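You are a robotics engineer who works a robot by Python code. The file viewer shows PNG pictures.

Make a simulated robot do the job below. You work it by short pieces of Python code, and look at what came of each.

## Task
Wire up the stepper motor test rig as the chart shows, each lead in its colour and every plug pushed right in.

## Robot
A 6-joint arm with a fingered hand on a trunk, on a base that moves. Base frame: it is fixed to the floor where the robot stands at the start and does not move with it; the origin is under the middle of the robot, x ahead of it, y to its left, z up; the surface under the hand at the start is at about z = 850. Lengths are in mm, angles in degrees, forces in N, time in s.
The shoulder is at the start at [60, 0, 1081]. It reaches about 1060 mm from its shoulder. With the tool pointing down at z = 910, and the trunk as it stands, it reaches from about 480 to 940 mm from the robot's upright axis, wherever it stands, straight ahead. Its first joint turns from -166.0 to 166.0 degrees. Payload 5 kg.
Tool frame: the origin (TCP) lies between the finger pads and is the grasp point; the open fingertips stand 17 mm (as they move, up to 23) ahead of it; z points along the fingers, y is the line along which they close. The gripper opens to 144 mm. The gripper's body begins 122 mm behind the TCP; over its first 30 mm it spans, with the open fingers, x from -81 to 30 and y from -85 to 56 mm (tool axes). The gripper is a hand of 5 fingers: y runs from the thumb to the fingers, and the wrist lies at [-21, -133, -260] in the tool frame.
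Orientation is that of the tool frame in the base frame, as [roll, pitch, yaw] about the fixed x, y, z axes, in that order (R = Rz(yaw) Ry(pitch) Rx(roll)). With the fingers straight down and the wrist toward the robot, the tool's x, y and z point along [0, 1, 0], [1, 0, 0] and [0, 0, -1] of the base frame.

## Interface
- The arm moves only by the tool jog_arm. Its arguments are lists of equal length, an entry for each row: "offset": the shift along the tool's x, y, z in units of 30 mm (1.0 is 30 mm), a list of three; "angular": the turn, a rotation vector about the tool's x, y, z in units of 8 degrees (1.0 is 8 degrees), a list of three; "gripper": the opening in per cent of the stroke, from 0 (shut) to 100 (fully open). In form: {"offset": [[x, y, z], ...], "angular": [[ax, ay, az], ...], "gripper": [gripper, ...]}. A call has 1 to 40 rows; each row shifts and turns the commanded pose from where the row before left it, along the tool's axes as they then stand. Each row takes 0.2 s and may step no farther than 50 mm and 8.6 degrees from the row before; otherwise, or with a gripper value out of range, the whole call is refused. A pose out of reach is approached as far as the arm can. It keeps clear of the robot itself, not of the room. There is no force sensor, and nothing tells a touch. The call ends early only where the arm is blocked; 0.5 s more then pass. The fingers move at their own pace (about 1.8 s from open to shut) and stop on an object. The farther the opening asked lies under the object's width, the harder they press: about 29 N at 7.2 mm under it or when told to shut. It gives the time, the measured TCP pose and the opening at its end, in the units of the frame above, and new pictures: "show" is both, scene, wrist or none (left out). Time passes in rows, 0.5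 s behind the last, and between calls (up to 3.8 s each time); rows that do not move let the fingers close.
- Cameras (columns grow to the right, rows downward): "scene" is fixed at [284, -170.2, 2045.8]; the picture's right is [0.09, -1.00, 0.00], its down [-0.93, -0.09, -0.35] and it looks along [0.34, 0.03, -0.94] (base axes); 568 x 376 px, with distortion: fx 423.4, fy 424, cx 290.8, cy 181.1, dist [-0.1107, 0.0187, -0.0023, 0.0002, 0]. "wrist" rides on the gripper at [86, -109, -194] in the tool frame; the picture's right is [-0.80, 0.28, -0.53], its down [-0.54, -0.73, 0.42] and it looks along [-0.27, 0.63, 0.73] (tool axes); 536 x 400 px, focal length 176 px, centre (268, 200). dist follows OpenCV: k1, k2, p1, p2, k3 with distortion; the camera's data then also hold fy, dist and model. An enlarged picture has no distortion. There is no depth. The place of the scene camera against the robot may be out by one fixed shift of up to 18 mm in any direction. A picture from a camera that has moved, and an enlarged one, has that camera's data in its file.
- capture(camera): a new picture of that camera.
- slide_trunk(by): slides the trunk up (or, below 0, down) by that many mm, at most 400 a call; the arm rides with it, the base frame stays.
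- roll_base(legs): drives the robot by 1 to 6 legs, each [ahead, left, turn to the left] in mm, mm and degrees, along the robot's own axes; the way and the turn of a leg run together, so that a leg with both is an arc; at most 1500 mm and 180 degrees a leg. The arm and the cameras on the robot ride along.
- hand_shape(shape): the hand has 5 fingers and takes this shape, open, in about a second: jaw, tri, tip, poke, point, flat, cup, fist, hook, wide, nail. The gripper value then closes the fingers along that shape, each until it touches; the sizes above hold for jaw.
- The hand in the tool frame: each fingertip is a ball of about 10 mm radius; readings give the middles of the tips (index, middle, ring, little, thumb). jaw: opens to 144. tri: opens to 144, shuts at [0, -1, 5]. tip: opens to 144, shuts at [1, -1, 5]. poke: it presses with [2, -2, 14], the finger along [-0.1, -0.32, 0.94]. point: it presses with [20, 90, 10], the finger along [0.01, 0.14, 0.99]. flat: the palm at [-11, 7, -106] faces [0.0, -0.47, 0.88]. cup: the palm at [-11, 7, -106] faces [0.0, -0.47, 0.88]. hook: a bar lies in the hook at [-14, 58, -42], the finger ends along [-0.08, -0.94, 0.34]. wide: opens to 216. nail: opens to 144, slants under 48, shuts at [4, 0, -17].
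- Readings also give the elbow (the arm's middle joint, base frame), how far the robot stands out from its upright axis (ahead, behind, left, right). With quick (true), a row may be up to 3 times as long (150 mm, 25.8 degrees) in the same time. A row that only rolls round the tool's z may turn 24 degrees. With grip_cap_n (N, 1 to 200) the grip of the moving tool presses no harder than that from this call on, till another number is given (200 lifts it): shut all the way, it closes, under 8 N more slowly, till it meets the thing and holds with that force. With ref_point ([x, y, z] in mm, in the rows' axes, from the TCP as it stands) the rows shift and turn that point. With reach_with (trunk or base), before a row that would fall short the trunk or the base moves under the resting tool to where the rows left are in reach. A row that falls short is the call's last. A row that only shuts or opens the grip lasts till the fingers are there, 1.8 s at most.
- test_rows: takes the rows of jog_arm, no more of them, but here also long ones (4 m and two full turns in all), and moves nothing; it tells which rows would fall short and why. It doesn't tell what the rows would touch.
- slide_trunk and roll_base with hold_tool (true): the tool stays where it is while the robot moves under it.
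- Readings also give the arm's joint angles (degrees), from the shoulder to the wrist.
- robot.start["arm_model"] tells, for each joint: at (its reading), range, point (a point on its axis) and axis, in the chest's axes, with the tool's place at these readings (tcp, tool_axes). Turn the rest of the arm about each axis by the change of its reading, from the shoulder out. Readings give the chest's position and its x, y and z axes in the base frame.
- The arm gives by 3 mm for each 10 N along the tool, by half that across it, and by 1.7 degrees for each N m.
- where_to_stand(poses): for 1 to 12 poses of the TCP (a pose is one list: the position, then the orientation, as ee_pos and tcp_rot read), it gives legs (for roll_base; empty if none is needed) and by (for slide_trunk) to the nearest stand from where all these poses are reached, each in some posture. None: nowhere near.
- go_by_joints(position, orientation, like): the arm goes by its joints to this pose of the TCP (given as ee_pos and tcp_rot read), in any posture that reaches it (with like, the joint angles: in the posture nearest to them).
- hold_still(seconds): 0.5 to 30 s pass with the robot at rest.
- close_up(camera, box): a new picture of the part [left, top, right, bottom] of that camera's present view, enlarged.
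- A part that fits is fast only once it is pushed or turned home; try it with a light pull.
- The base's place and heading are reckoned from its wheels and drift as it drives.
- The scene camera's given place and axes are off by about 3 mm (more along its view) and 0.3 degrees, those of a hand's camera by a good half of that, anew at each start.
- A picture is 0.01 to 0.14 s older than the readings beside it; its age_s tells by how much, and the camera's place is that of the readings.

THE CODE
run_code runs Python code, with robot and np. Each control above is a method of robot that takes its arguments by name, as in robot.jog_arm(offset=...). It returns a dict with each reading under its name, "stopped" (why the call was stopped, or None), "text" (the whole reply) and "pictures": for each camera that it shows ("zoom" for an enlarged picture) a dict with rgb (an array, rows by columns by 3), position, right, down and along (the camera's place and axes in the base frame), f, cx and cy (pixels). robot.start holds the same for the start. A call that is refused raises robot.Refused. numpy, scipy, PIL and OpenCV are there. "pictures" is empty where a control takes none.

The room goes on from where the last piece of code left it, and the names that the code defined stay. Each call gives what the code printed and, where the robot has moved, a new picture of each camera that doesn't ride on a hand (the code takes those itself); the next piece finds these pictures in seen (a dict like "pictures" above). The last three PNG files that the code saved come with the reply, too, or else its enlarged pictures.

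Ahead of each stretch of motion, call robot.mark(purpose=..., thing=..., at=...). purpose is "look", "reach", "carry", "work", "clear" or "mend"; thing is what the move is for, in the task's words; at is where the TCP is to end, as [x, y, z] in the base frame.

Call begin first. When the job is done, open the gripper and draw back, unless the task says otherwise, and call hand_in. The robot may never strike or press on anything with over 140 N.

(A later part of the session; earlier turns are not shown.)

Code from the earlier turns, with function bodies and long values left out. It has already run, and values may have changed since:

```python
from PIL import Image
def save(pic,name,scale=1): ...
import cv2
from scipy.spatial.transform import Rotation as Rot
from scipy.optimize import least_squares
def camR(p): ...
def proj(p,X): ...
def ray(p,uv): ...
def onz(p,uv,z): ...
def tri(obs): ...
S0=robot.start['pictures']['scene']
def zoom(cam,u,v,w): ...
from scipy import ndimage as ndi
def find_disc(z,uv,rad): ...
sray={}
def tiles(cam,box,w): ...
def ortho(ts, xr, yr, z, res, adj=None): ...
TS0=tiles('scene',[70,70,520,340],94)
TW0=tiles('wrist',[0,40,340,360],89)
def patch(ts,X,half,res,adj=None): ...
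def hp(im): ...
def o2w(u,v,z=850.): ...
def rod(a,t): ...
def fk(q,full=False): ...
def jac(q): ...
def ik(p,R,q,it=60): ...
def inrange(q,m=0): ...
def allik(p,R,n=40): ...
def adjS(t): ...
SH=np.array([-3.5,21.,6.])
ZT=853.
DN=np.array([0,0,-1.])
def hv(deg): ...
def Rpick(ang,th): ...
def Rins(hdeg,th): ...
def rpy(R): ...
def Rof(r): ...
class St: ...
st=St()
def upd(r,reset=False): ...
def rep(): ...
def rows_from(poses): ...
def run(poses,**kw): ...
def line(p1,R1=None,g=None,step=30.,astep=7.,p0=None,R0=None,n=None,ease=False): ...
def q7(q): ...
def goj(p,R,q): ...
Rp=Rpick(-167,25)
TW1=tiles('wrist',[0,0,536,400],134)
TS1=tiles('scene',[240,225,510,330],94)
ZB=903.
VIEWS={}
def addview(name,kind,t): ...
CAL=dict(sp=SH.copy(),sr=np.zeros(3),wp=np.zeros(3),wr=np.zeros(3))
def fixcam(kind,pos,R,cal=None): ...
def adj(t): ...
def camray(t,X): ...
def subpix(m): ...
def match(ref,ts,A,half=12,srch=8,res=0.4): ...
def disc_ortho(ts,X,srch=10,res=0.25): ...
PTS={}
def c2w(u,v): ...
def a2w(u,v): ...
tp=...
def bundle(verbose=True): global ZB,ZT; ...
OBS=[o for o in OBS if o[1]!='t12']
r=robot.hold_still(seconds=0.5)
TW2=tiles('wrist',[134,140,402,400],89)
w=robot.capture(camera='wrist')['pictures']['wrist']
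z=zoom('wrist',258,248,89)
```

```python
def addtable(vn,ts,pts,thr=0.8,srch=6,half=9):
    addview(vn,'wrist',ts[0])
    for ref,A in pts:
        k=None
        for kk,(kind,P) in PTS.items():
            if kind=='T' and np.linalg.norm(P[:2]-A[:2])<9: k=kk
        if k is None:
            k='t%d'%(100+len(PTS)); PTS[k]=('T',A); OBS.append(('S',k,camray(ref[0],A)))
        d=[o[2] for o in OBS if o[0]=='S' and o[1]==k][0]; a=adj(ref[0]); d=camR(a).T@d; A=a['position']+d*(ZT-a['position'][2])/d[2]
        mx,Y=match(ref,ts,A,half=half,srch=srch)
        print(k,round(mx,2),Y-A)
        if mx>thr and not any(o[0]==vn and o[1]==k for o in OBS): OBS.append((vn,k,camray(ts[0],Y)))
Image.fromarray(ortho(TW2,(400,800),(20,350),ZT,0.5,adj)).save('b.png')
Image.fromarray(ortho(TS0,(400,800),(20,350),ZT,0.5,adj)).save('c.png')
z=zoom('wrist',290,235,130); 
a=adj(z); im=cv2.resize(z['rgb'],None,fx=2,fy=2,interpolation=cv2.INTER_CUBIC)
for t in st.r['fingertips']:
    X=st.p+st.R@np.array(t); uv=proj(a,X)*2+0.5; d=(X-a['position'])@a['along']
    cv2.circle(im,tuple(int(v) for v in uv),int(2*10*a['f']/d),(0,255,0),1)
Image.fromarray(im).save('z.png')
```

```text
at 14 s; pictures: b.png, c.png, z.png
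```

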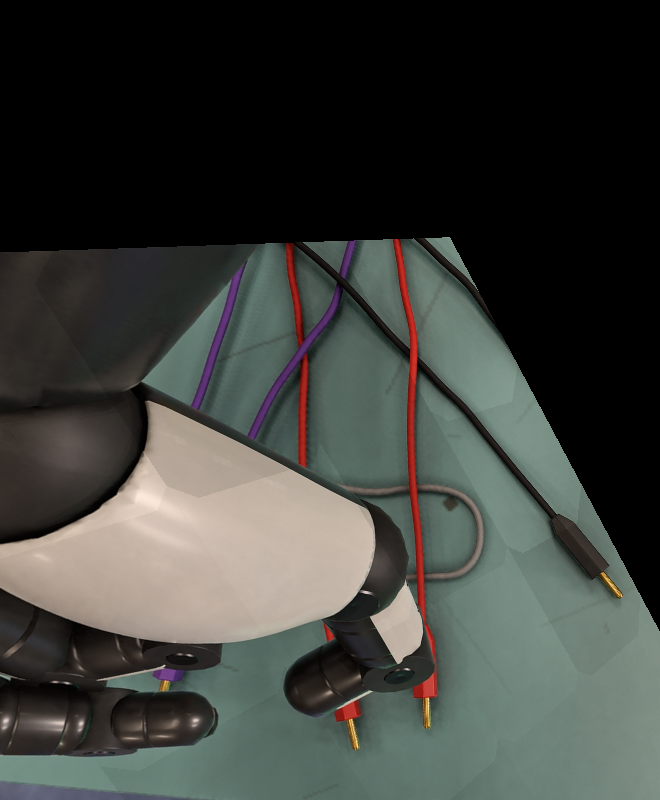

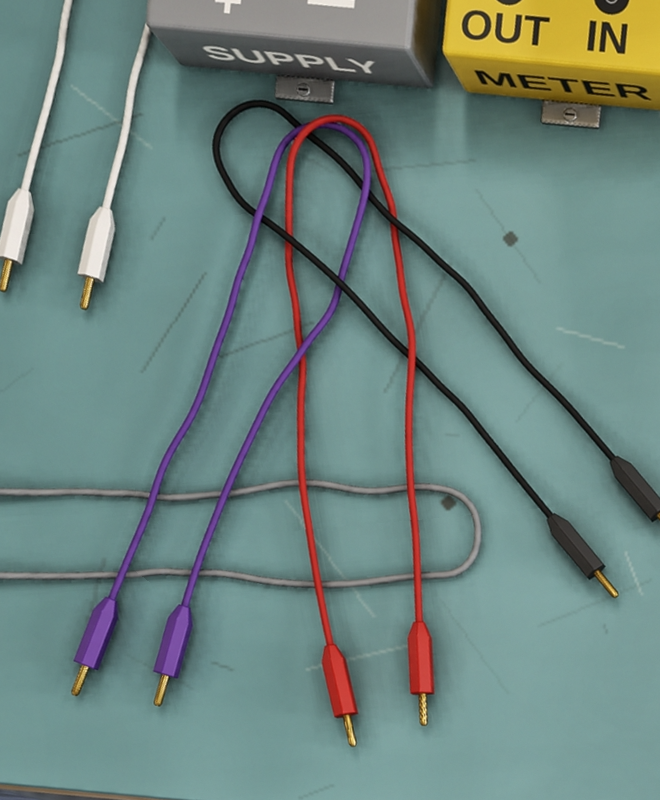

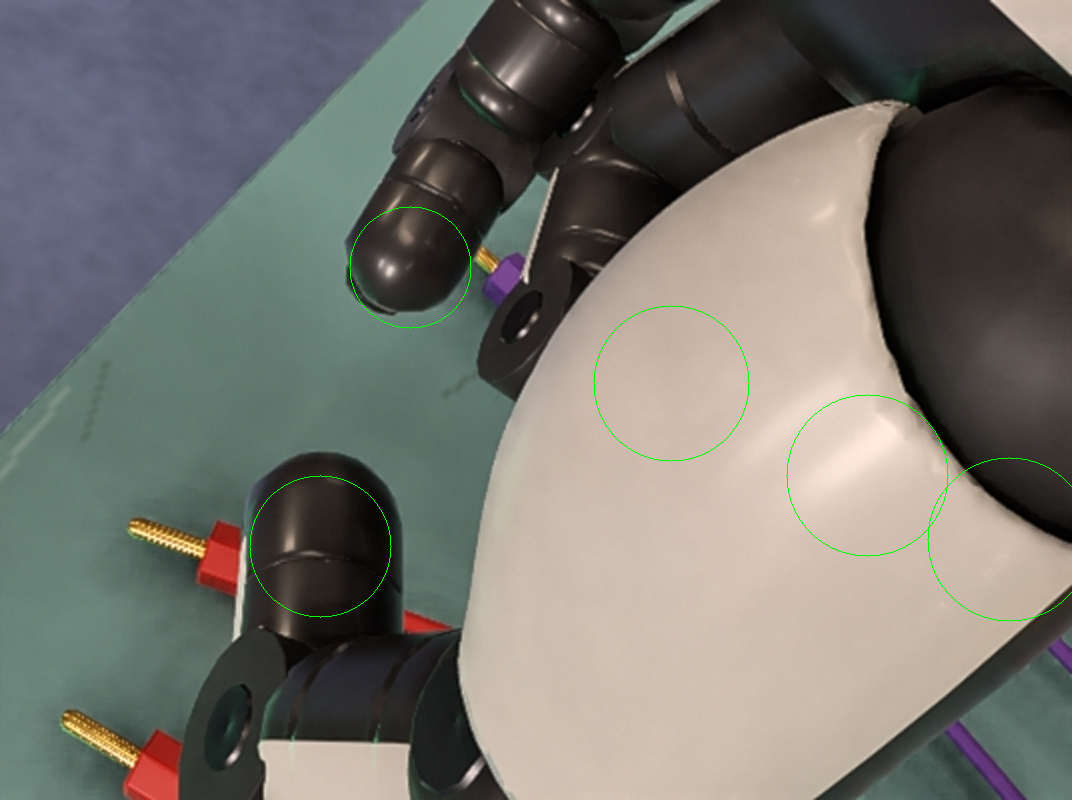

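```python
def c2w(u,v): return np.array([800-0.5*v,350-0.5*u,ZT])
addtable('W2',TW2,[(TS0,c2w(*x)) for x in [(448,503),(634,548),(560,690),(490,745),(245,350),(520,430),(445,415),(590,650)]],half=8)
def pin_obs(ts,X,ang,srch=6,res=0.2):
    # centre of the gold pin in a top view at the pin's height
    im=patch(ts,X,14,res,adj).astype(float)
    R_,G_,B_=im[...,0],im[...,1],im[...,2]
    m=(R_>B_*1.45+5)&(G_>B_*1.25)&(G_>0.55*R_)&(R_>G_*0.98)
    m=ndi.binary_opening(ndi.binary_fill_holes(ndi.binary_closing(m,iterations=4)),iterations=3)
    lab,n=ndi.label(m); mm=lab==(np.argmax(np.bincount(lab.ravel())[1:])+1)
    v,u=np.nonzero(mm); P=np.stack([X[0]+14-v*res,X[1]+14-u*res],1)
    a=hv(ang)[:2]; s=P@a; b=np.array([-a[1],a[0]]); smax=np.percentile(s,99.7)
    sel=(s>smax-9)&(s<smax-2); t=P[sel]@b; tc=(np.percentile(t,2)+np.percentile(t,98))/2
    return np.r_[(smax-2)*a+tc*b,X[2]],(np.percentile(t,98)-np.percentile(t,2))
for k,(u,v),ang,vws in (('pr2',(351,738),-167,(('W1',TW1),('W2',TW2))),('pr1',(424,716),-178,(('W0',TW0),('W1',TW1),('W2',TW2))),('pb2',(611,588),-141,(('W0',TW0),('W1',TW1),('W2',TW2)))):
    X=c2w(u,v)+[0,0,5.5]; A,wd=pin_obs(TS0,X,ang); PTS[k]=('F',A); OBS.append(('S',k,camray(TS0[0],A))); print(k,A,wd)
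    for vn,ts in vws:
        Y,wd=pin_obs(ts,X,ang); print('  ',vn,Y-A,wd); OBS.append((vn,k,camray(ts[0],Y)))
bundle(); print([PTS[k] for k in ('pr2','pr1','pb2')])
```

```text
t2 0.94 [-0.31 -1.17  0.  ]
t134 0.39 [ 3.35 -6.    0.  ]
t135 0.29 [4.94 4.06 0.  ]
t136 0.28 [6. 6. 0.]
t137 0.69 [-1.61 -0.06  0.  ]
t138 0.66 [-6.    1.31  0.  ]
t139 0.9 [-1.2 -1.2  0. ]
t140 0.22 [ 6.  -5.5  0. ]
pr2 [428.77 172.49 863.8 ] 3.5268563334902012
   W1 [-0.49 -1.01  0.  ] 3.570272423117629
   W2 [-0.23 -1.88  0.  ] 3.5681169622295528
pr1 [439.01 137.06 863.8 ] 3.445975484841483
   W0 [-1.24 -0.85  0.  ] 4.428081296466402
   W1 [-0.17 -0.9   0.  ] 3.629050774606071
   W2 [-0.2  -1.44  0.  ] 3.3862025809728635
pb2 [502.66  42.37 863.8 ] 3.4449539806506095
   W0 [-1.09 -0.35  0.  ] 3.62408867096741
   W1 [ 0.4  -0.45  0.  ] 3.4831346317041607
   W2 [ 0.03 -0.64  0.  ] 3.4139862396917238
{'sp': array([ 5.37, 13.1 ,  3.26]), 'sr': array([0.28, 0.26, 0.08]), 'wp': array([ 0.71, -1.01,  1.78]), 'wr': array([ 0.03, -0.13, -0.11])} 854.6989275463704 904.6493775040625 
sd [3.12 2.49 3.81 0.12 0.15 0.15 1.19 1.37 1.4  0.1  0.1  0.11 2.82 2.69] 
res rms 0.09748626832404028 [('S', 't2', np.float64(0.24)), ('W0', 't16', np.float64(0.23)), ('W2', 't139', np.float64(0.23)), ('S', 't139', np.float64(0.23)), ('S', 't16', np.float64(0.21))] 
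 [[ 0.07 -0.03  0.12  0.01  0.03  0.02]
 [-0.07 -0.1  -0.25  0.04 -0.02  0.01]
 [-0.    0.12  0.12 -0.03  0.02 -0.01]]
[('F', array([429.67, 172.95, 859.88])), ('F', array([440.12, 137.53, 859.07])), ('F', array([504.8 ,  42.33, 859.06]))]
at 14 s; pictures: none, as the robot has not moved
```

```python
OBS=[o for o in OBS if sum(p[1]==o[1] for p in OBS)>1 or PTS[o[1]][0]=='B']
for k in list(PTS):
    if not any(o[1]==k for o in OBS): del PTS[k]
def plug_pts(tip,a,up):
    # outline model: pin, hex body, taper (a = direction of the pin)
    b=np.cross(up,a); b/=np.linalg.norm(b); u=np.cross(a,b)
    ring=lambda s,r,n:[tip-a*s+r*(np.cos(t)*b+np.sin(t)*u) for t in np.arange(n)*2*np.pi/n]
    return np.array(ring(0,0.8,12)+ring(1.5,2,12)+ring(15,2,12)),np.array(ring(15,6.1,6)+ring(43,6.1,6)+ring(52,3,6))
def fit_flat(ts,C,ang,show=None,res=0.25,half=38):
    z=ZT+5.3; X=np.array([C[0],C[1],z]); im=patch(ts,X,half,res,adj); cam=adj(ts[0])
    lab=cv2.cvtColor(cv2.GaussianBlur(im,(0,0),1),cv2.COLOR_RGB2LAB).astype(np.float32)
    gx=cv2.Sobel(lab,cv2.CV_32F,1,0); gy=cv2.Sobel(lab,cv2.CV_32F,0,1)
    def topx(P):
        d=P-cam['position']; P=cam['position']+d*((z-cam['position'][2])/d[:,2])[:,None]
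        return np.stack([(X[1]+half-P[:,1])/res,(X[0]+half-P[:,0])/res],1)
    def outl(x):
        a=hv(x[2]); tip=np.array([x[0],x[1],z])+a*34
        return [cv2.convexHull(topx(P).astype(np.float32))[:,0] for P in plug_pts(tip,a,-DN)]
    def score(x,gx,gy):
        s=0
        for H in outl(x):
            A=H; B=np.roll(H,-1,0); L=np.linalg.norm(B-A,axis=1)+1e-6; N=np.stack([(B-A)[:,1],-(B-A)[:,0]],1)/L[:,None]
            t=np.linspace(.05,.95,12)[None,:,None]; P=(A[:,None]+(B-A)[:,None]*t).astype(np.float32)
            G=np.stack([np.stack([ndi.map_coordinates(g[...,c],[P[...,1],P[...,0]],order=1,mode='nearest') for c in range(3)],-1) for g in (gx,gy)],-1)
            v=np.linalg.norm((G*N[:,None,None,:]).sum(-1),axis=-1); s+=(np.sqrt(v).mean(1)*L).sum()
        return -s
    from scipy.optimize import minimize
    x=np.array([C[0],C[1],ang],float)
    for sg in (8,3,0.8):
        g1,g2=cv2.GaussianBlur(gx,(0,0),sg),cv2.GaussianBlur(gy,(0,0),sg)
        x=minimize(score,x,args=(g1,g2),method='Nelder-Mead',options=dict(initial_simplex=x+np.vstack([np.zeros(3),np.diag([.3*sg,.3*sg,.7*sg])]),xatol=.03,fatol=.3)).x
    im=cv2.resize(im,None,fx=2,fy=2,interpolation=cv2.INTER_CUBIC)
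    for H in outl(x): cv2.polylines(im,[((H*2+.5)*16).astype(np.int32)],True,(255,255,0),1,cv2.LINE_AA,4)
    if show: Image.fromarray(im).save(show)
    return x
xr=fit_flat(TS0,(461,180),-167,'a.png'); print(xr)
TH=25.; MID=np.array([3.5,-0.5,-17.])
Rp=Rpick(xr[2],TH)
def tcp_for(P,R,mid=MID): return np.array(P,float)-R@mid
G=np.array([xr[0],xr[1],ZT+10])
run(line(tcp_for(G+[0,0,7],Rp),Rp,g=16,n=6,ease=True))
z=zoom('wrist',266,236,89); save(z,'z.png',2)
```

```text
[ 461.12  180.36 -167.49]
t 15.1 stop None pos [455.8 178.  853.9] err [-1.3  -1.98 -0.91] rot err [0.09 0.43 0.11] w 22.2 tips [4.0, 21.9, -15.8] [3.4, -23.5, -18.9] q [  -7.8   36.    99.1 -116.9  -91.1  102. ] chest 1081.1
at 15 s; pictures: scene, a.png, z.png
```

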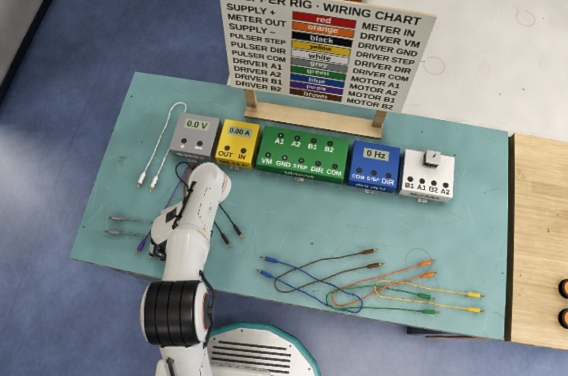

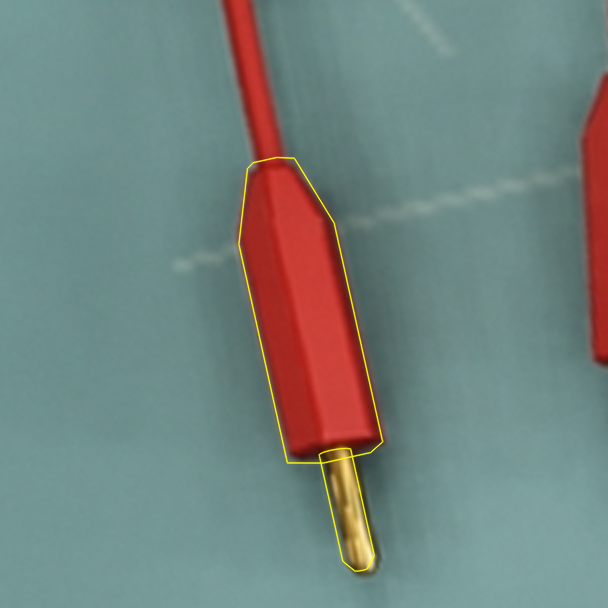

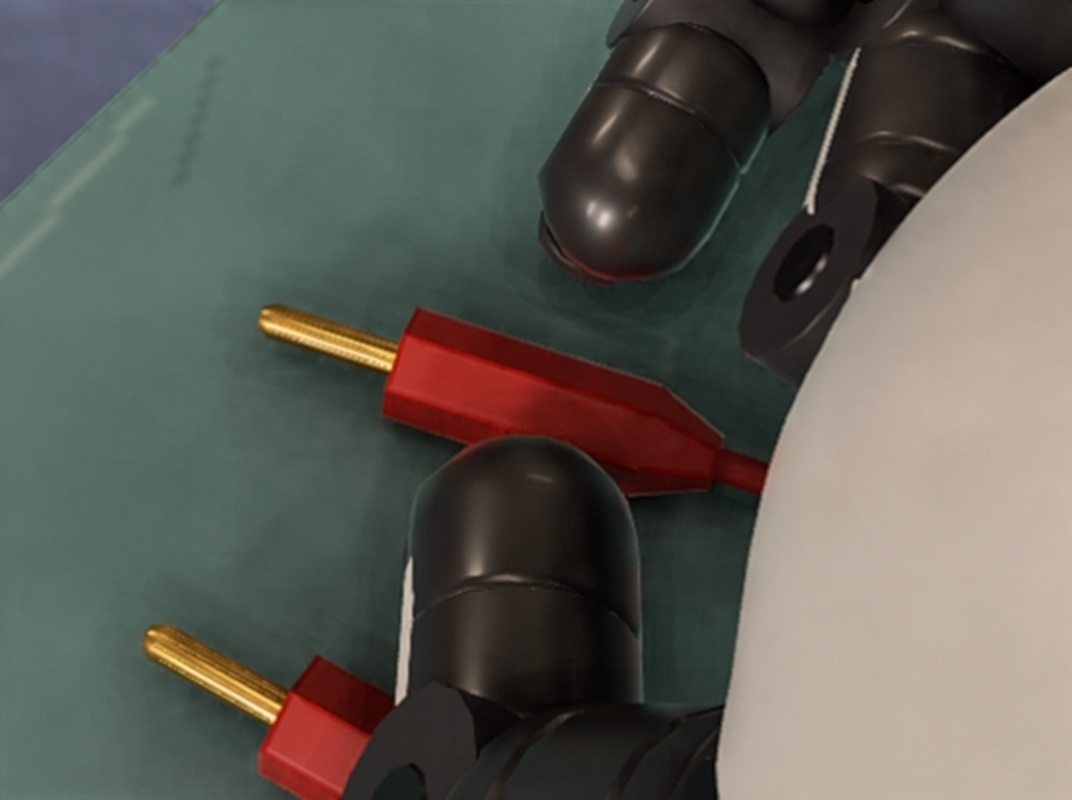

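```python
r=robot.capture(camera='wrist'); print(r.keys()); print(r['text'])
def plug_pts(tip,a,up):
    b=np.cross(up,a); b/=np.linalg.norm(b); u=np.cross(a,b)
    ring=lambda s,r,n:[tip-a*s+r*(np.cos(t)*b+np.sin(t)*u) for t in np.arange(n)*2*np.pi/n]
    return np.array(ring(0,0.8,12)+ring(1.5,2,12)+ring(15.5,2,12)),np.array(ring(15.5,6.,6)+ring(43.5,6.,6)+ring(51.5,2.4,6))
def draw_plug(im,cam,tip,a,up,col=(255,255,0),sc=2):
    for P in plug_pts(tip,a,up):
        H=cv2.convexHull(proj(cam,P).astype(np.float32))[:,0]
        cv2.polylines(im,[((H*sc+(sc-1)/2)*16).astype(np.int32)],True,col,1,cv2.LINE_AA,4)
def big(z,sc=2): return cv2.resize(z['rgb'],None,fx=sc,fy=sc,interpolation=cv2.INTER_CUBIC)
z=zoom('wrist',266,236,89); im=big(z); a=hv(xr[2])
draw_plug(im,adj(z),np.array([xr[0],xr[1],ZT+5.3])+34*a,a,-DN)
Image.fromarray(im).save('z.png')
print(z['position'], st.p+st.R@np.array([86,-109,-194]))
```

```text
dict_keys(['stopped', 'text', 'taken', 'pictures'])
taken
[ 485.5   73.2 1066.9] [ 485.14   72.19 1065.69]
at 15 s; pictures: z.png
```

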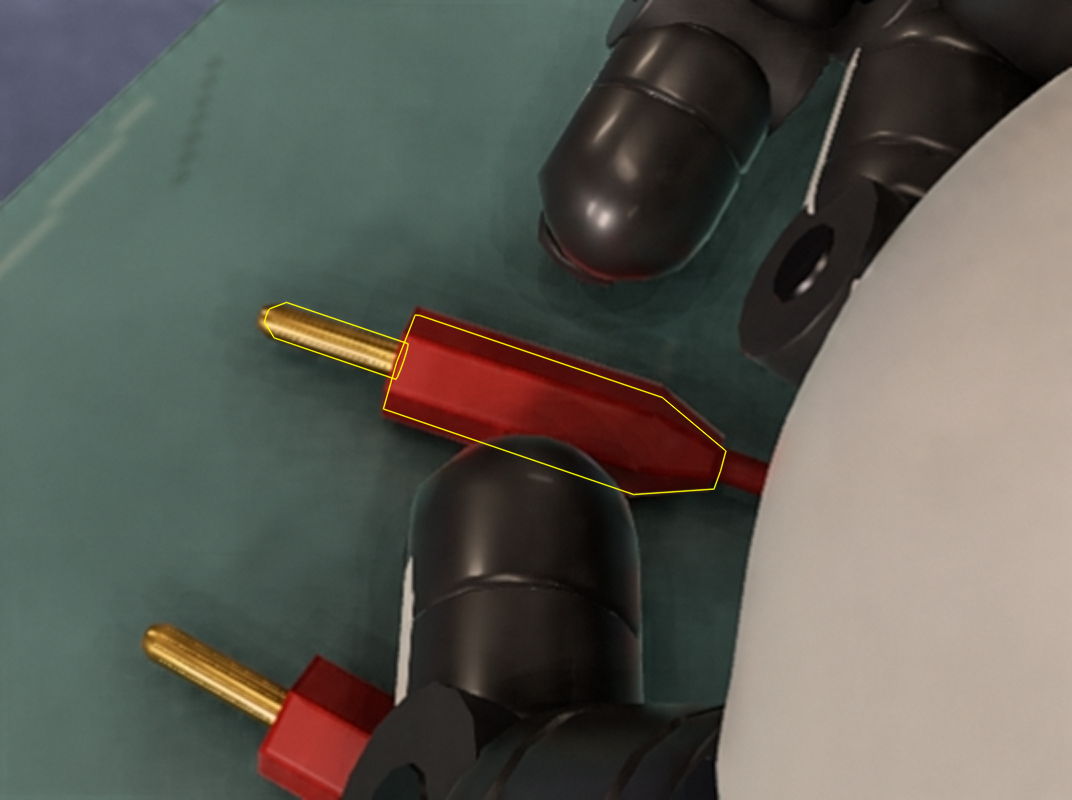

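```python
# camera-in-tool from the start readings, to read the settled pose from any wrist picture
Rs=Rof(robot.start); CT_p=Rs.T@(TW0[0]['position']-np.array(robot.start['ee_pos'])); CT_R=camR(TW0[0])@Rs
print(CT_p)
def tool_of(t):
    R=camR(t).T@CT_R; return np.array(t['position'])-R@CT_p,R
def settled():
    t=robot.capture(camera='wrist')['pictures']['wrist']; p,R=tool_of(t); st.p,st.R=p,R
    print('settled',p,'err',p-st.cp,'rot err',np.degrees(Rot.from_matrix(R@st.cR.T).as_rotvec())); return t
print(tool_of(TW2[0])[0])
settled()
e=st.p-st.cp; st.cp=st.cp+e*[1,1,0]
run(line(tcp_for(G+[0,0,0.5],Rp),Rp,n=3))
settled()
z=zoom('wrist',266,236,89); save(z,'z.png',2)
```

```text
[  86.2  -108.06 -194.19]
[457.44 179.99 921.17]
settled [456.76 178.2  854.85] err [-0.34 -1.77  0.04] rot err [ 0.09  0.42 -0.03]
t 16.1 stop None pos [456.6 179.4 850.2] err [-0.5  -0.58  1.89] rot err [-0.31  0.14  0.02] w 22.4 tips [4.0, 21.9, -15.8] [4.1, -22.1, -17.7] q [  -8.1   36.3   99.2 -117.3  -90.2  101.6] chest 1081.2
settled [457.13 180.01 850.26] err [0.03 0.03 1.95] rot err [-0.21  0.15  0.09]
at 16 s; pictures: scene, z.png
```

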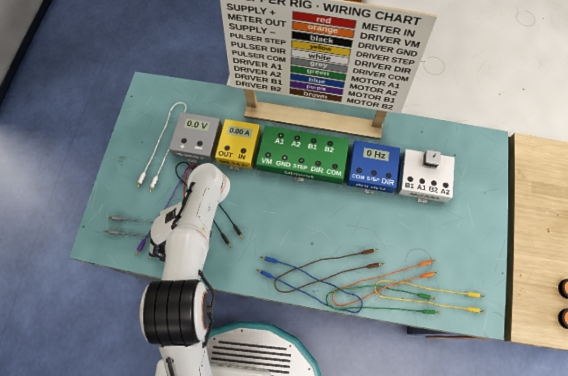

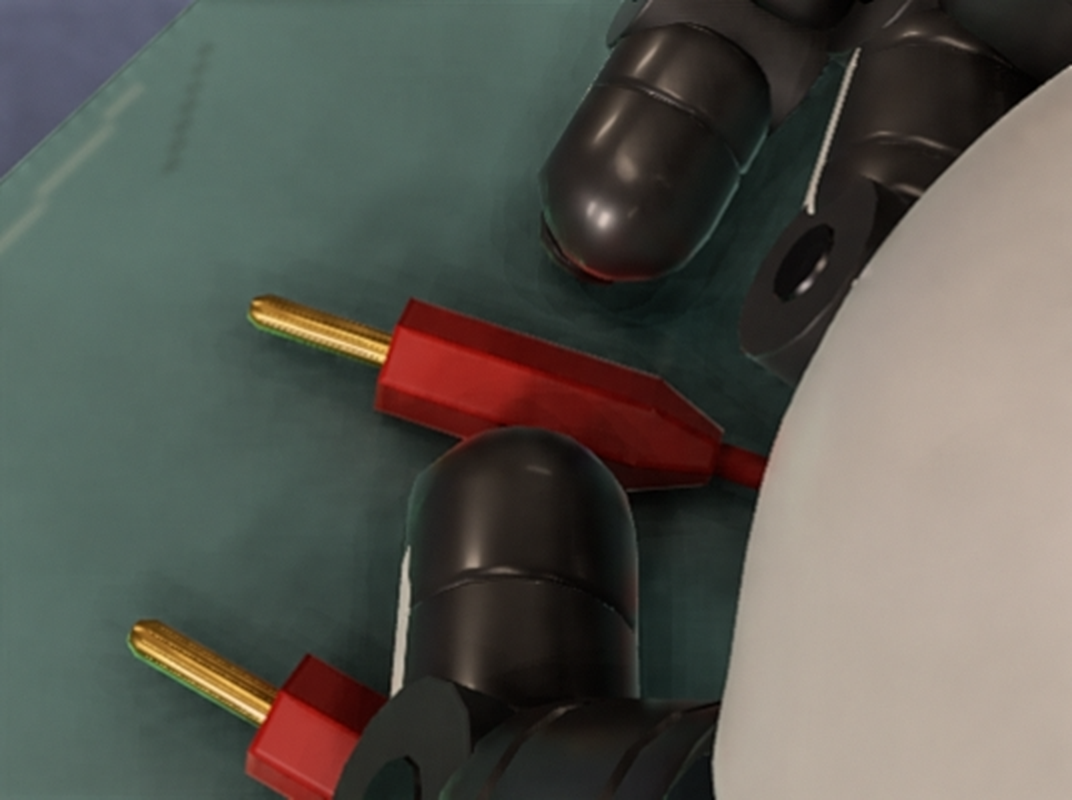

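```python
print(st.r['fingertips'])
run(line(st.cp+[0,0,-2.5],Rp,n=2)); print(st.r['fingertips'])
settled()
z=zoom('wrist',266,236,89); save(z,'z.png',2)
```

```text
[[4.0, 21.9, -15.8], [-12.3, -5.6, -66.8], [-34.7, -10.3, -78.7], [-51.7, -11.7, -87.7], [4.1, -22.1, -17.7]]
t 16.9 stop None pos [455.3 180.6 848.7] err [-1.8   0.62  2.89] rot err [-0.71 -0.15 -0.07] w 23.6 tips [4.0, 21.9, -15.8] [4.1, -22.1, -17.7] q [  -8.3   36.3   99.2 -117.6  -89.7  101.7] chest 1081.3
[[4.0, 21.9, -15.8], [-12.3, -5.6, -66.8], [-34.7, -10.3, -78.7], [-51.7, -11.7, -87.7], [4.1, -22.1, -17.7]]
settled [457.76 179.76 850.75] err [ 0.66 -0.21  4.94] rot err [-0.54 -0.1  -0.08]
at 17 s; pictures: scene, z.png
```

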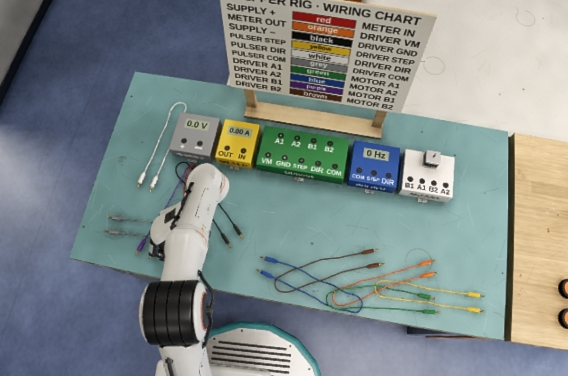

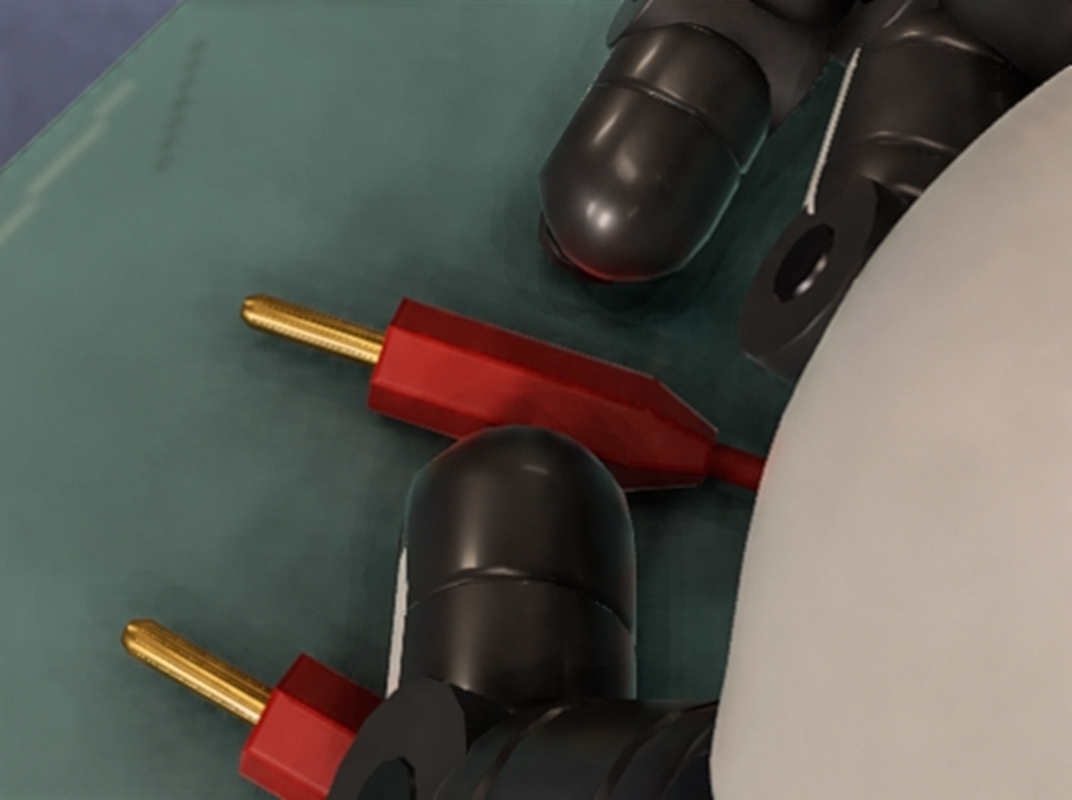

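```python
def toolcam(z):
    t=dict(z); R=Rot.from_rotvec(np.radians(CAL['wr'])).as_matrix()@CT_R
    t['position']=np.array([86.,-109,-194])+CT_R.T@CAL['wp']; t['right'],t['down'],t['along']=R; return t
def onplane(c,uv,n,d0):
    d=ray(c,uv); n=np.array(n,float); return c['position']+d*(d0-n@c['position'])/(n@d)
z=zoom('wrist',266,262,100); save(z,'z.png',2); zt=toolcam(z)
z2=zoom('wrist',285,190,100); save(z2,'z2.png',2)
print(toolcam(z)['position'])
```

```text
[  85.51 -106.95 -193.5 ]
at 17 s; pictures: z.png, z2.png
```

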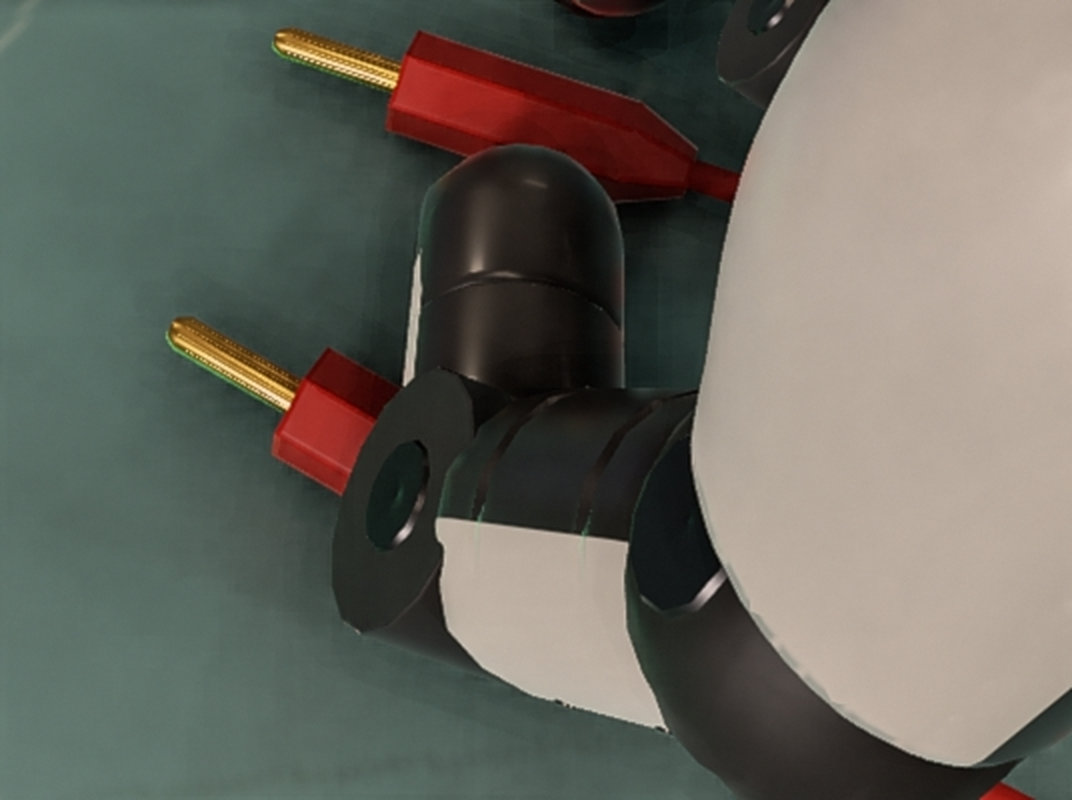

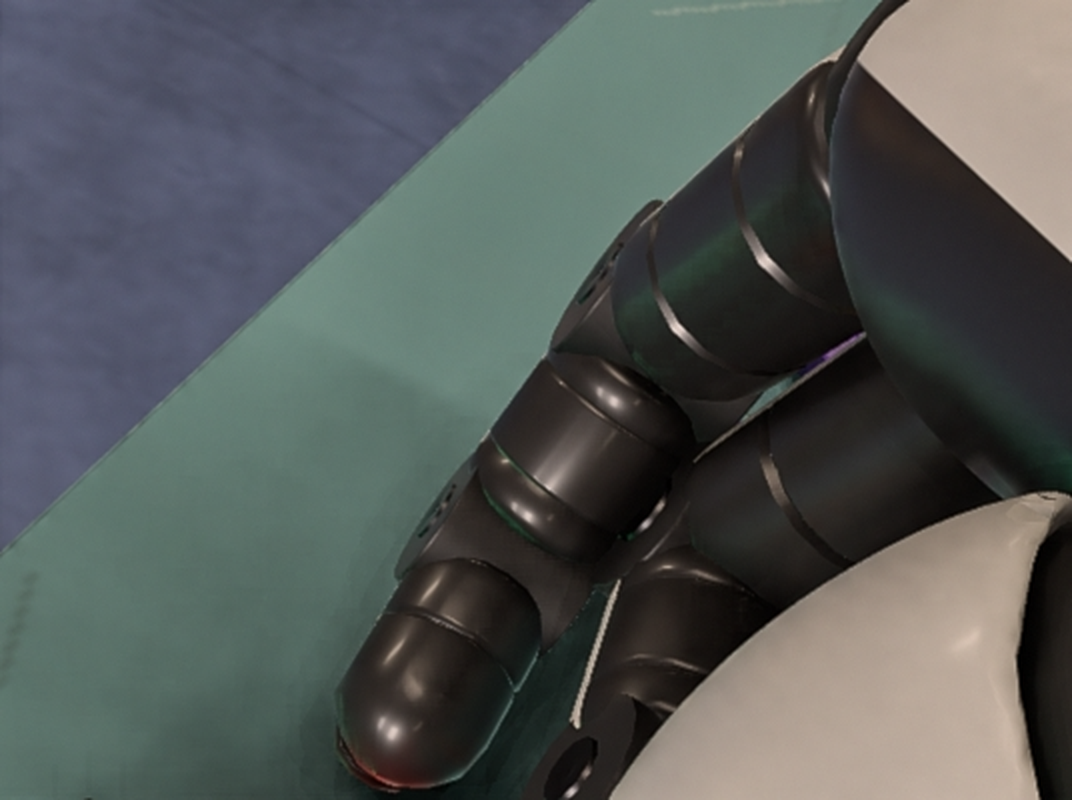

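```python
for x in (13,16,19,22): print('thumb IP',onplane(zt,(199,247.5),(1,0,0),x))
zt2=toolcam(z2)
for x in (12,14,16): print('index DIP',onplane(zt2,(219,253.5),(1,0,0),x),'PIP',onplane(zt2,(300,136),(1,0,0),x+3),'mid DIP',onplane(zt2,(285,384),(1,0,0),x-16))
dn=st.R.T@DN; print(dn)
x1=fit_flat(TS0,(472,139),-178); print(x1, st.R.T@(np.array([x1[0],x1[1],ZT+5.5])-st.p))
```

```text
thumb IP [ 13.   -53.91 -29.95]
thumb IP [ 16.   -56.11 -36.71]
thumb IP [ 19.   -58.3  -43.48]
thumb IP [ 22.   -60.49 -50.25]
index DIP [ 12.   46.7 -22.7] PIP [ 15.    66.46 -52.92] mid DIP [ -4.     7.35 -43.63]
index DIP [ 14.    42.52 -27.34] PIP [ 17.    61.54 -56.91] mid DIP [ -2.     4.79 -46.98]
index DIP [ 16.    38.34 -31.99] PIP [ 19.    56.62 -60.89] mid DIP [  0.     2.24 -50.33]
[-0.42  0.01  0.91]
[ 472.57  139.   -177.52] [ -1.34 -43.09 -10.6 ]
at 17 s; pictures: none, as the robot has not moved
```

```python
p=st.cp+[0,0,1.0]
run([(p,Rp,st.g),(p,Rp,0.)],grip_cap_n=5)
z=zoom('wrist',266,236,89); save(z,'z.png',2)
```

```text
t 19.1 stop None pos [456.7 180.7 848.1] err [-0.4   0.72  1.29] rot err [-0.42  0.22 -0.04] w 2.9 tips [4.8, 9.8, -14.2] [4.5, -16.2, -18.1] q [  -8.1   36.5   99.1 -117.3  -90.   101.5] chest 1081.1
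at 19 s; pictures: scene, z.png
```

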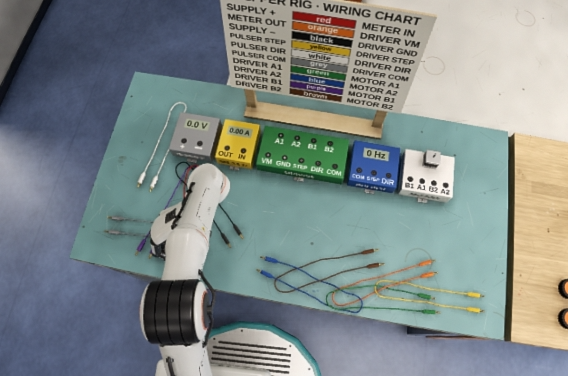

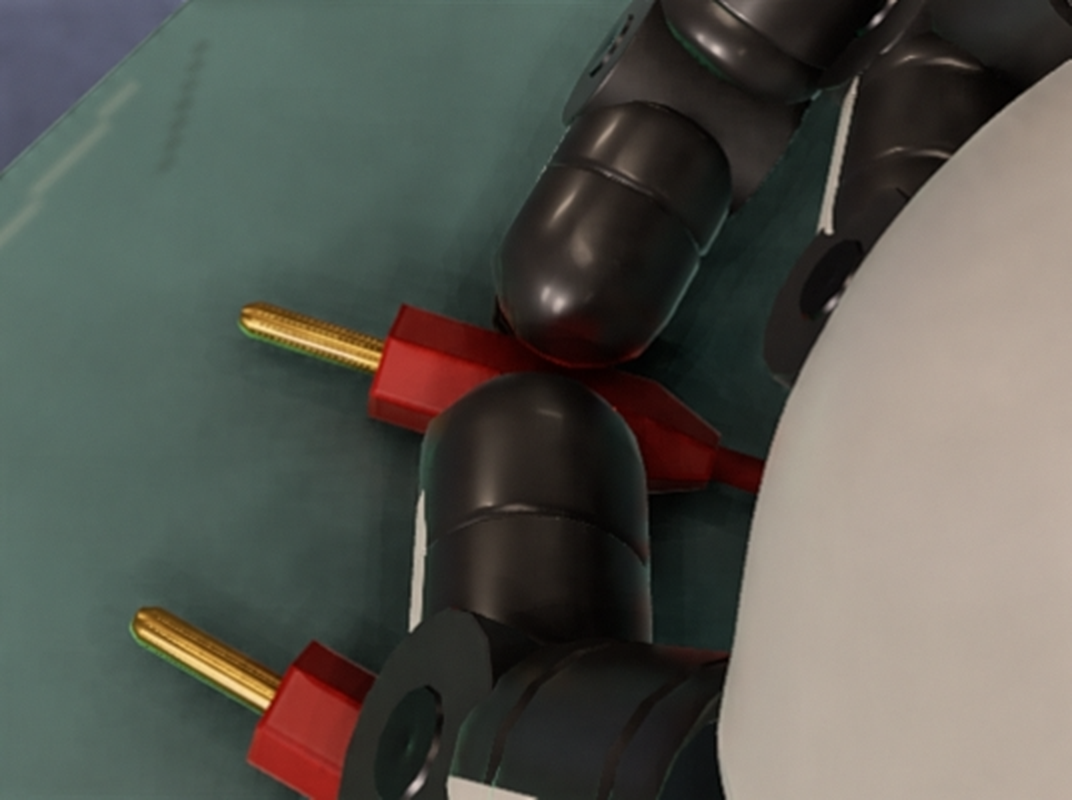

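```python
robot.mark(purpose='carry',thing='red lead, first plug',at=[795,222,925])
run(line(st.cp+[0,0,24],Rp,n=4))
z=zoom('wrist',266,236,89); save(z,'z.png',2)
```

```text
t 20.4 stop None pos [455.9 180.9 870.4] err [-1.2   0.92 -0.41] rot err [0.09 0.43 0.01] w 1.8 tips [4.8, 9.8, -14.2] [2.9, -16.1, -17.1] q [  -8.    34.3   99.1 -116.1  -92.9  103.8] chest 1081.1
at 20 s; pictures: scene, z.png
```

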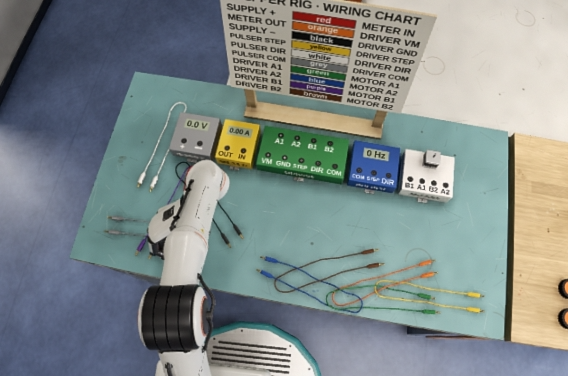

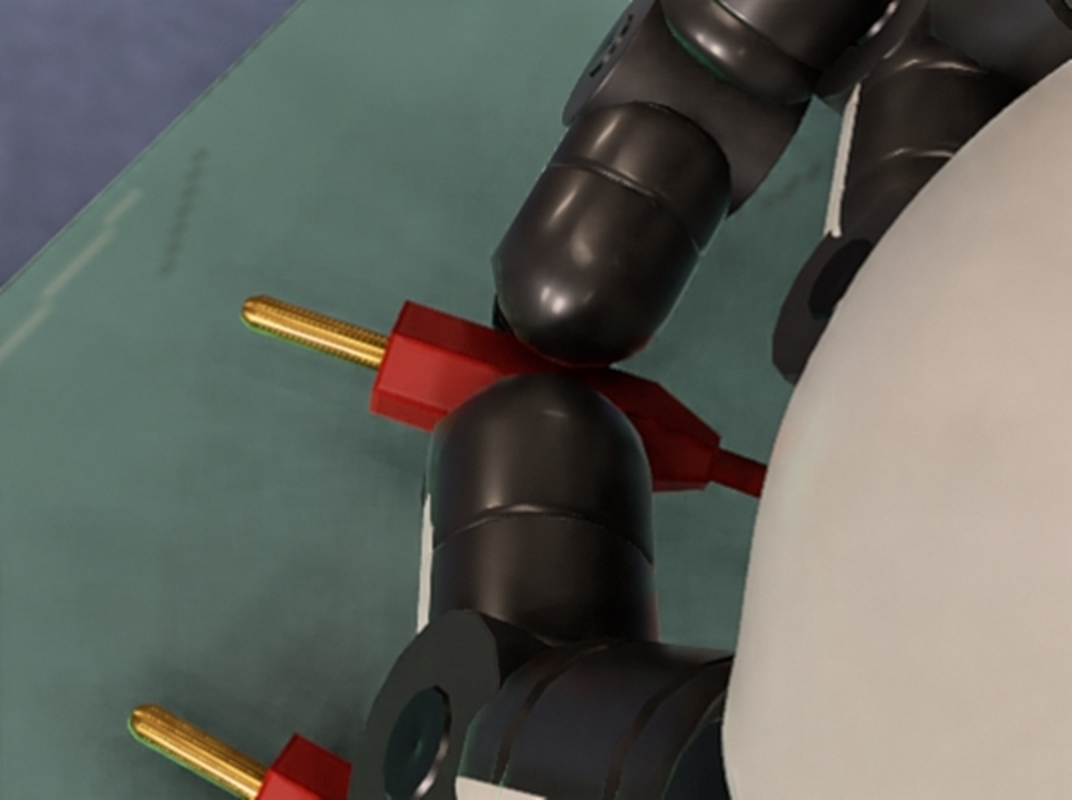

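```python
from scipy.optimize import minimize
def gold_mask(im):
    im=im.astype(float); R_,G_,B_=im[...,0],im[...,1],im[...,2]
    return (R_>B_*1.45+5)&(G_>B_*1.25)&(G_>0.55*R_)&(R_>G_*0.98)
def edge_fit(z,cam,model,x0,steps,occl=None,sigs=(4,1.5,0.7)):
    # model(x) -> tip,a,up ; only the pin and the front of the body are scored
    lab=cv2.cvtColor(z['rgb'],cv2.COLOR_RGB2LAB).astype(np.float32)
    def segs(x):
        tip,a,up=model(x); v=tip-a*10-cam['position']; n=np.cross(a,v); n/=np.linalg.norm(n); w=np.cross(n,a)
        S=[]
        for s in (1,-1):
            S.append((tip-a*2+s*2*n,tip-a*13+s*2*n,1.5))
            S.append((tip-a*16.5+s*5.9*n,tip-a*22+s*5.9*n,0.6))
        vv=v/np.linalg.norm(v); e=a-vv*(a@vv); e/=np.linalg.norm(e)
        c=tip-a*2
        for t in (-.9,-.3,.3): S.append((c+2*(e*np.cos(t)+n*np.sin(t)),c+2*(e*np.cos(t+.6)+n*np.sin(t+.6)),3))
        return S
    def score(x,gx,gy):
        s=0
        for A,B,wt in segs(x):
            A,B=proj(cam,A),proj(cam,B); L=np.linalg.norm(B-A); N=np.array([(B-A)[1],-(B-A)[0]])/L
            P=A+(B-A)*np.linspace(0,1,12)[:,None]
            v=np.stack([ndi.map_coordinates(gx[...,c],P.T[::-1],order=1,mode='nearest')*N[0]+ndi.map_coordinates(gy[...,c],P.T[::-1],order=1,mode='nearest')*N[1] for c in range(3)],1)
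            s+=np.sqrt(np.linalg.norm(v,axis=1)).mean()*L*wt
        return -s
    x=np.array(x0,float)
    for sg in sigs:
        l=cv2.GaussianBlur(lab,(0,0),sg); gx=cv2.Sobel(l,cv2.CV_32F,1,0); gy=cv2.Sobel(l,cv2.CV_32F,0,1)
        x=minimize(score,x,args=(gx,gy),method='Nelder-Mead',options=dict(initial_simplex=x+np.vstack([np.zeros(len(x)),np.diag(steps)*sg/4]),xatol=.02,fatol=.1)).x
    return x
zt=toolcam(z)
dn=np.array([-np.sin(np.radians(25)),0,np.cos(np.radians(25))]); a0=np.array([dn[2],0,-dn[0]]); D0=848.6-(ZT+5.5)
def mflat(x):
    a=a0*np.cos(np.radians(x[2]))+np.array([0,1,0])*np.sin(np.radians(x[2])); return dn*D0+a0*x[0]+np.array([0,x[1],0]),a,-dn
tip0=onplane(zt,(120.5,155),dn,D0); print(tip0)
x=edge_fit(z,zt,mflat,[tip0@a0,tip0[1],0],[1,1,3]); print(x,mflat(x))
im=big(z); draw_plug(im,zt,*mflat(x)); Image.fromarray(im).save('z.png')
HT,HA,_=mflat(x)
HANDPTS=np.array([[86,-109,-194],[30,-60,-130],[-82,20,-110],[-65,25,-62],[4,-55,-33],[4,45,-25],[-21,-133,-260.]])
def simulate(poses,q=None,pr=True):
    q=st.q.copy() if q is None else q; out=[]
    for p,R,g in poses:
        qn,ok=ik(p-st.ch,R,q); sv=np.linalg.svd(jac(qn)[2],compute_uv=False)[-1]
        out.append((qn,ok and inrange(qn,2),np.abs(qn-q).max(),sv,(p+HANDPTS@R.T)[:,2].min())); q=qn
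        if pr: print(np.round(p),np.round(qn),out[-1][1],round(out[-1][2],1),round(sv),round(out[-1][4]))
    return out
print(PTS['S+'])
Ri=Rins(-95,25); Pi=PTS['S+'][1]+[0,0,30]-Ri@HT
_=simulate(line(Pi,Ri))
```

```text
[32.78 -3.8   2.49]
[30.48 -3.41 -0.88] (array([32.53, -3.41,  2.37]), array([ 0.91, -0.02,  0.42]), array([ 0.42, -0.  , -0.91]))
('B', array([801.77, 219.95, 904.65]))
[475. 181. 876.] [  -9.   32.  100. -120.  -86.  105.] True 7.0 87 897
[494. 183. 881.] [  -9.   29.  101. -124.  -79.  108.] True 6.5 86 899
[512. 184. 886.] [ -11.   27.  101. -128.  -73.  111.] True 6.5 85 901
[530. 186. 891.] [ -12.   25.  102. -133.  -66.  115.] True 6.4 84 904
[548. 187. 896.] [ -14.   24.  102. -139.  -60.  120.] True 6.1 81 906
[567. 189. 901.] [ -16.   23.  102. -146.  -55.  127.] True 7.3 79 909
[585. 190. 906.] [ -18.   23.  101. -155.  -50.  136.] True 8.7 75 912
[603. 192. 911.] [ -20.   23.  100. -165.  -47.  146.] False 10.7 72 915
[621. 193. 915.] [ -23.   24.   99. -176.  -45.  159.] False 12.5 69 918
[640. 195. 920.] [ -25.   25.   96. -187.  -45.  172.] False 13.4 67 922
[658. 196. 925.] [ -27.   28.   94. -197.  -47.  185.] False 13.1 67 926
[676. 198. 930.] [ -29.   31.   90. -205.  -51.  197.] False 12.0 68 931
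[695. 199. 935.] [ -31.   34.   86. -211.  -57.  208.] False 10.4 69 936
[713. 201. 940.] [ -32.   38.   81. -215.  -63.  217.] False 8.9 69 941
[731. 202. 945.] [ -33.   43.   74. -217.  -70.  224.] False 7.4 68 946
[749. 204. 950.] [ -34.   49.   66. -218.  -78.  230.] False 7.8 64 952
[768. 205. 955.] [ -35.   56.   57. -219.  -86.  235.] False 9.8 57 959
[786. 207. 960.] [ -35.   65.   43. -218.  -95.  238.] False 13.6 44 965
[804. 208. 965.] [ -35.   84.   10. -216. -108.  234.] False 33.2 3 969
at 20 s; pictures: z.png
```

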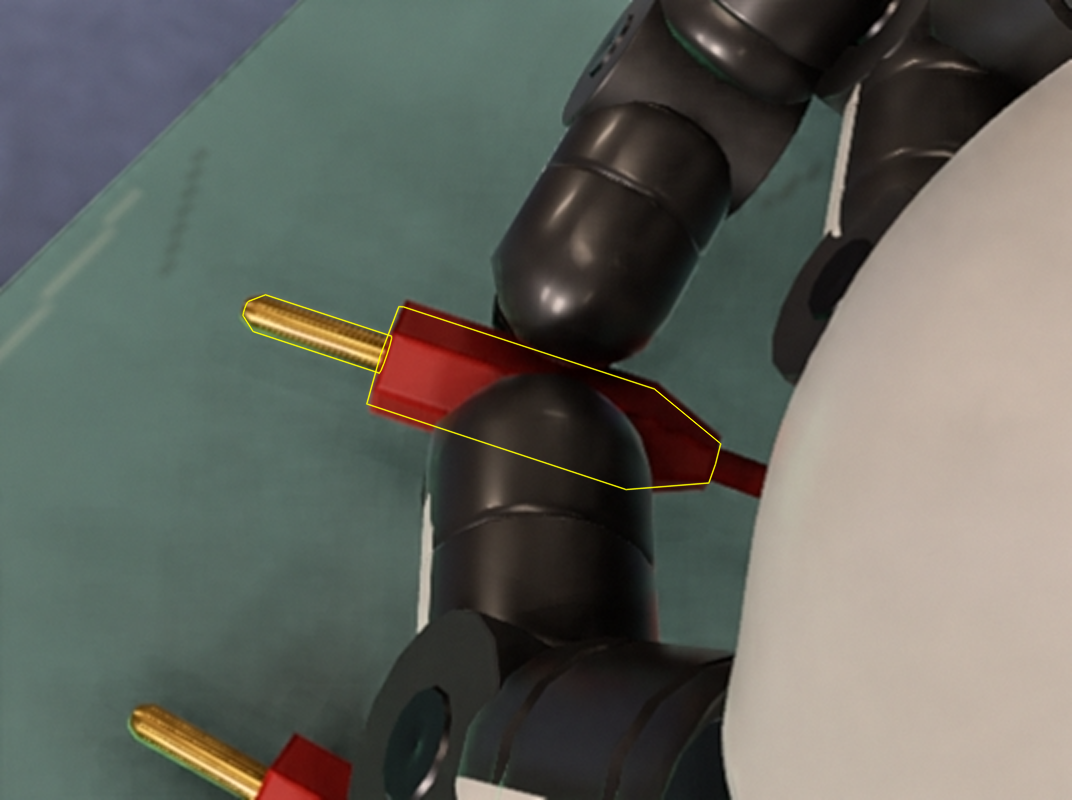

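```python
run(line(st.cp+[2,0,10],Rp,n=4),grip_cap_n=15)
z=zoom('wrist',266,236,89); im=big(z); draw_plug(im,zt,HT,HA,-dn); Image.fromarray(im).save('z.png')
```

```text
t 21.8 stop None pos [458.8 182.1 879.4] err [-0.3   2.12 -1.41] rot err [0.09 0.43 0.01] w 1.8 tips [4.8, 9.8, -14.2] [3.9, -15.4, -17.2] q [  -7.9   33.9   98.3 -115.7  -94.2  105.1] chest 1081.1
at 22 s; pictures: scene, z.png
```

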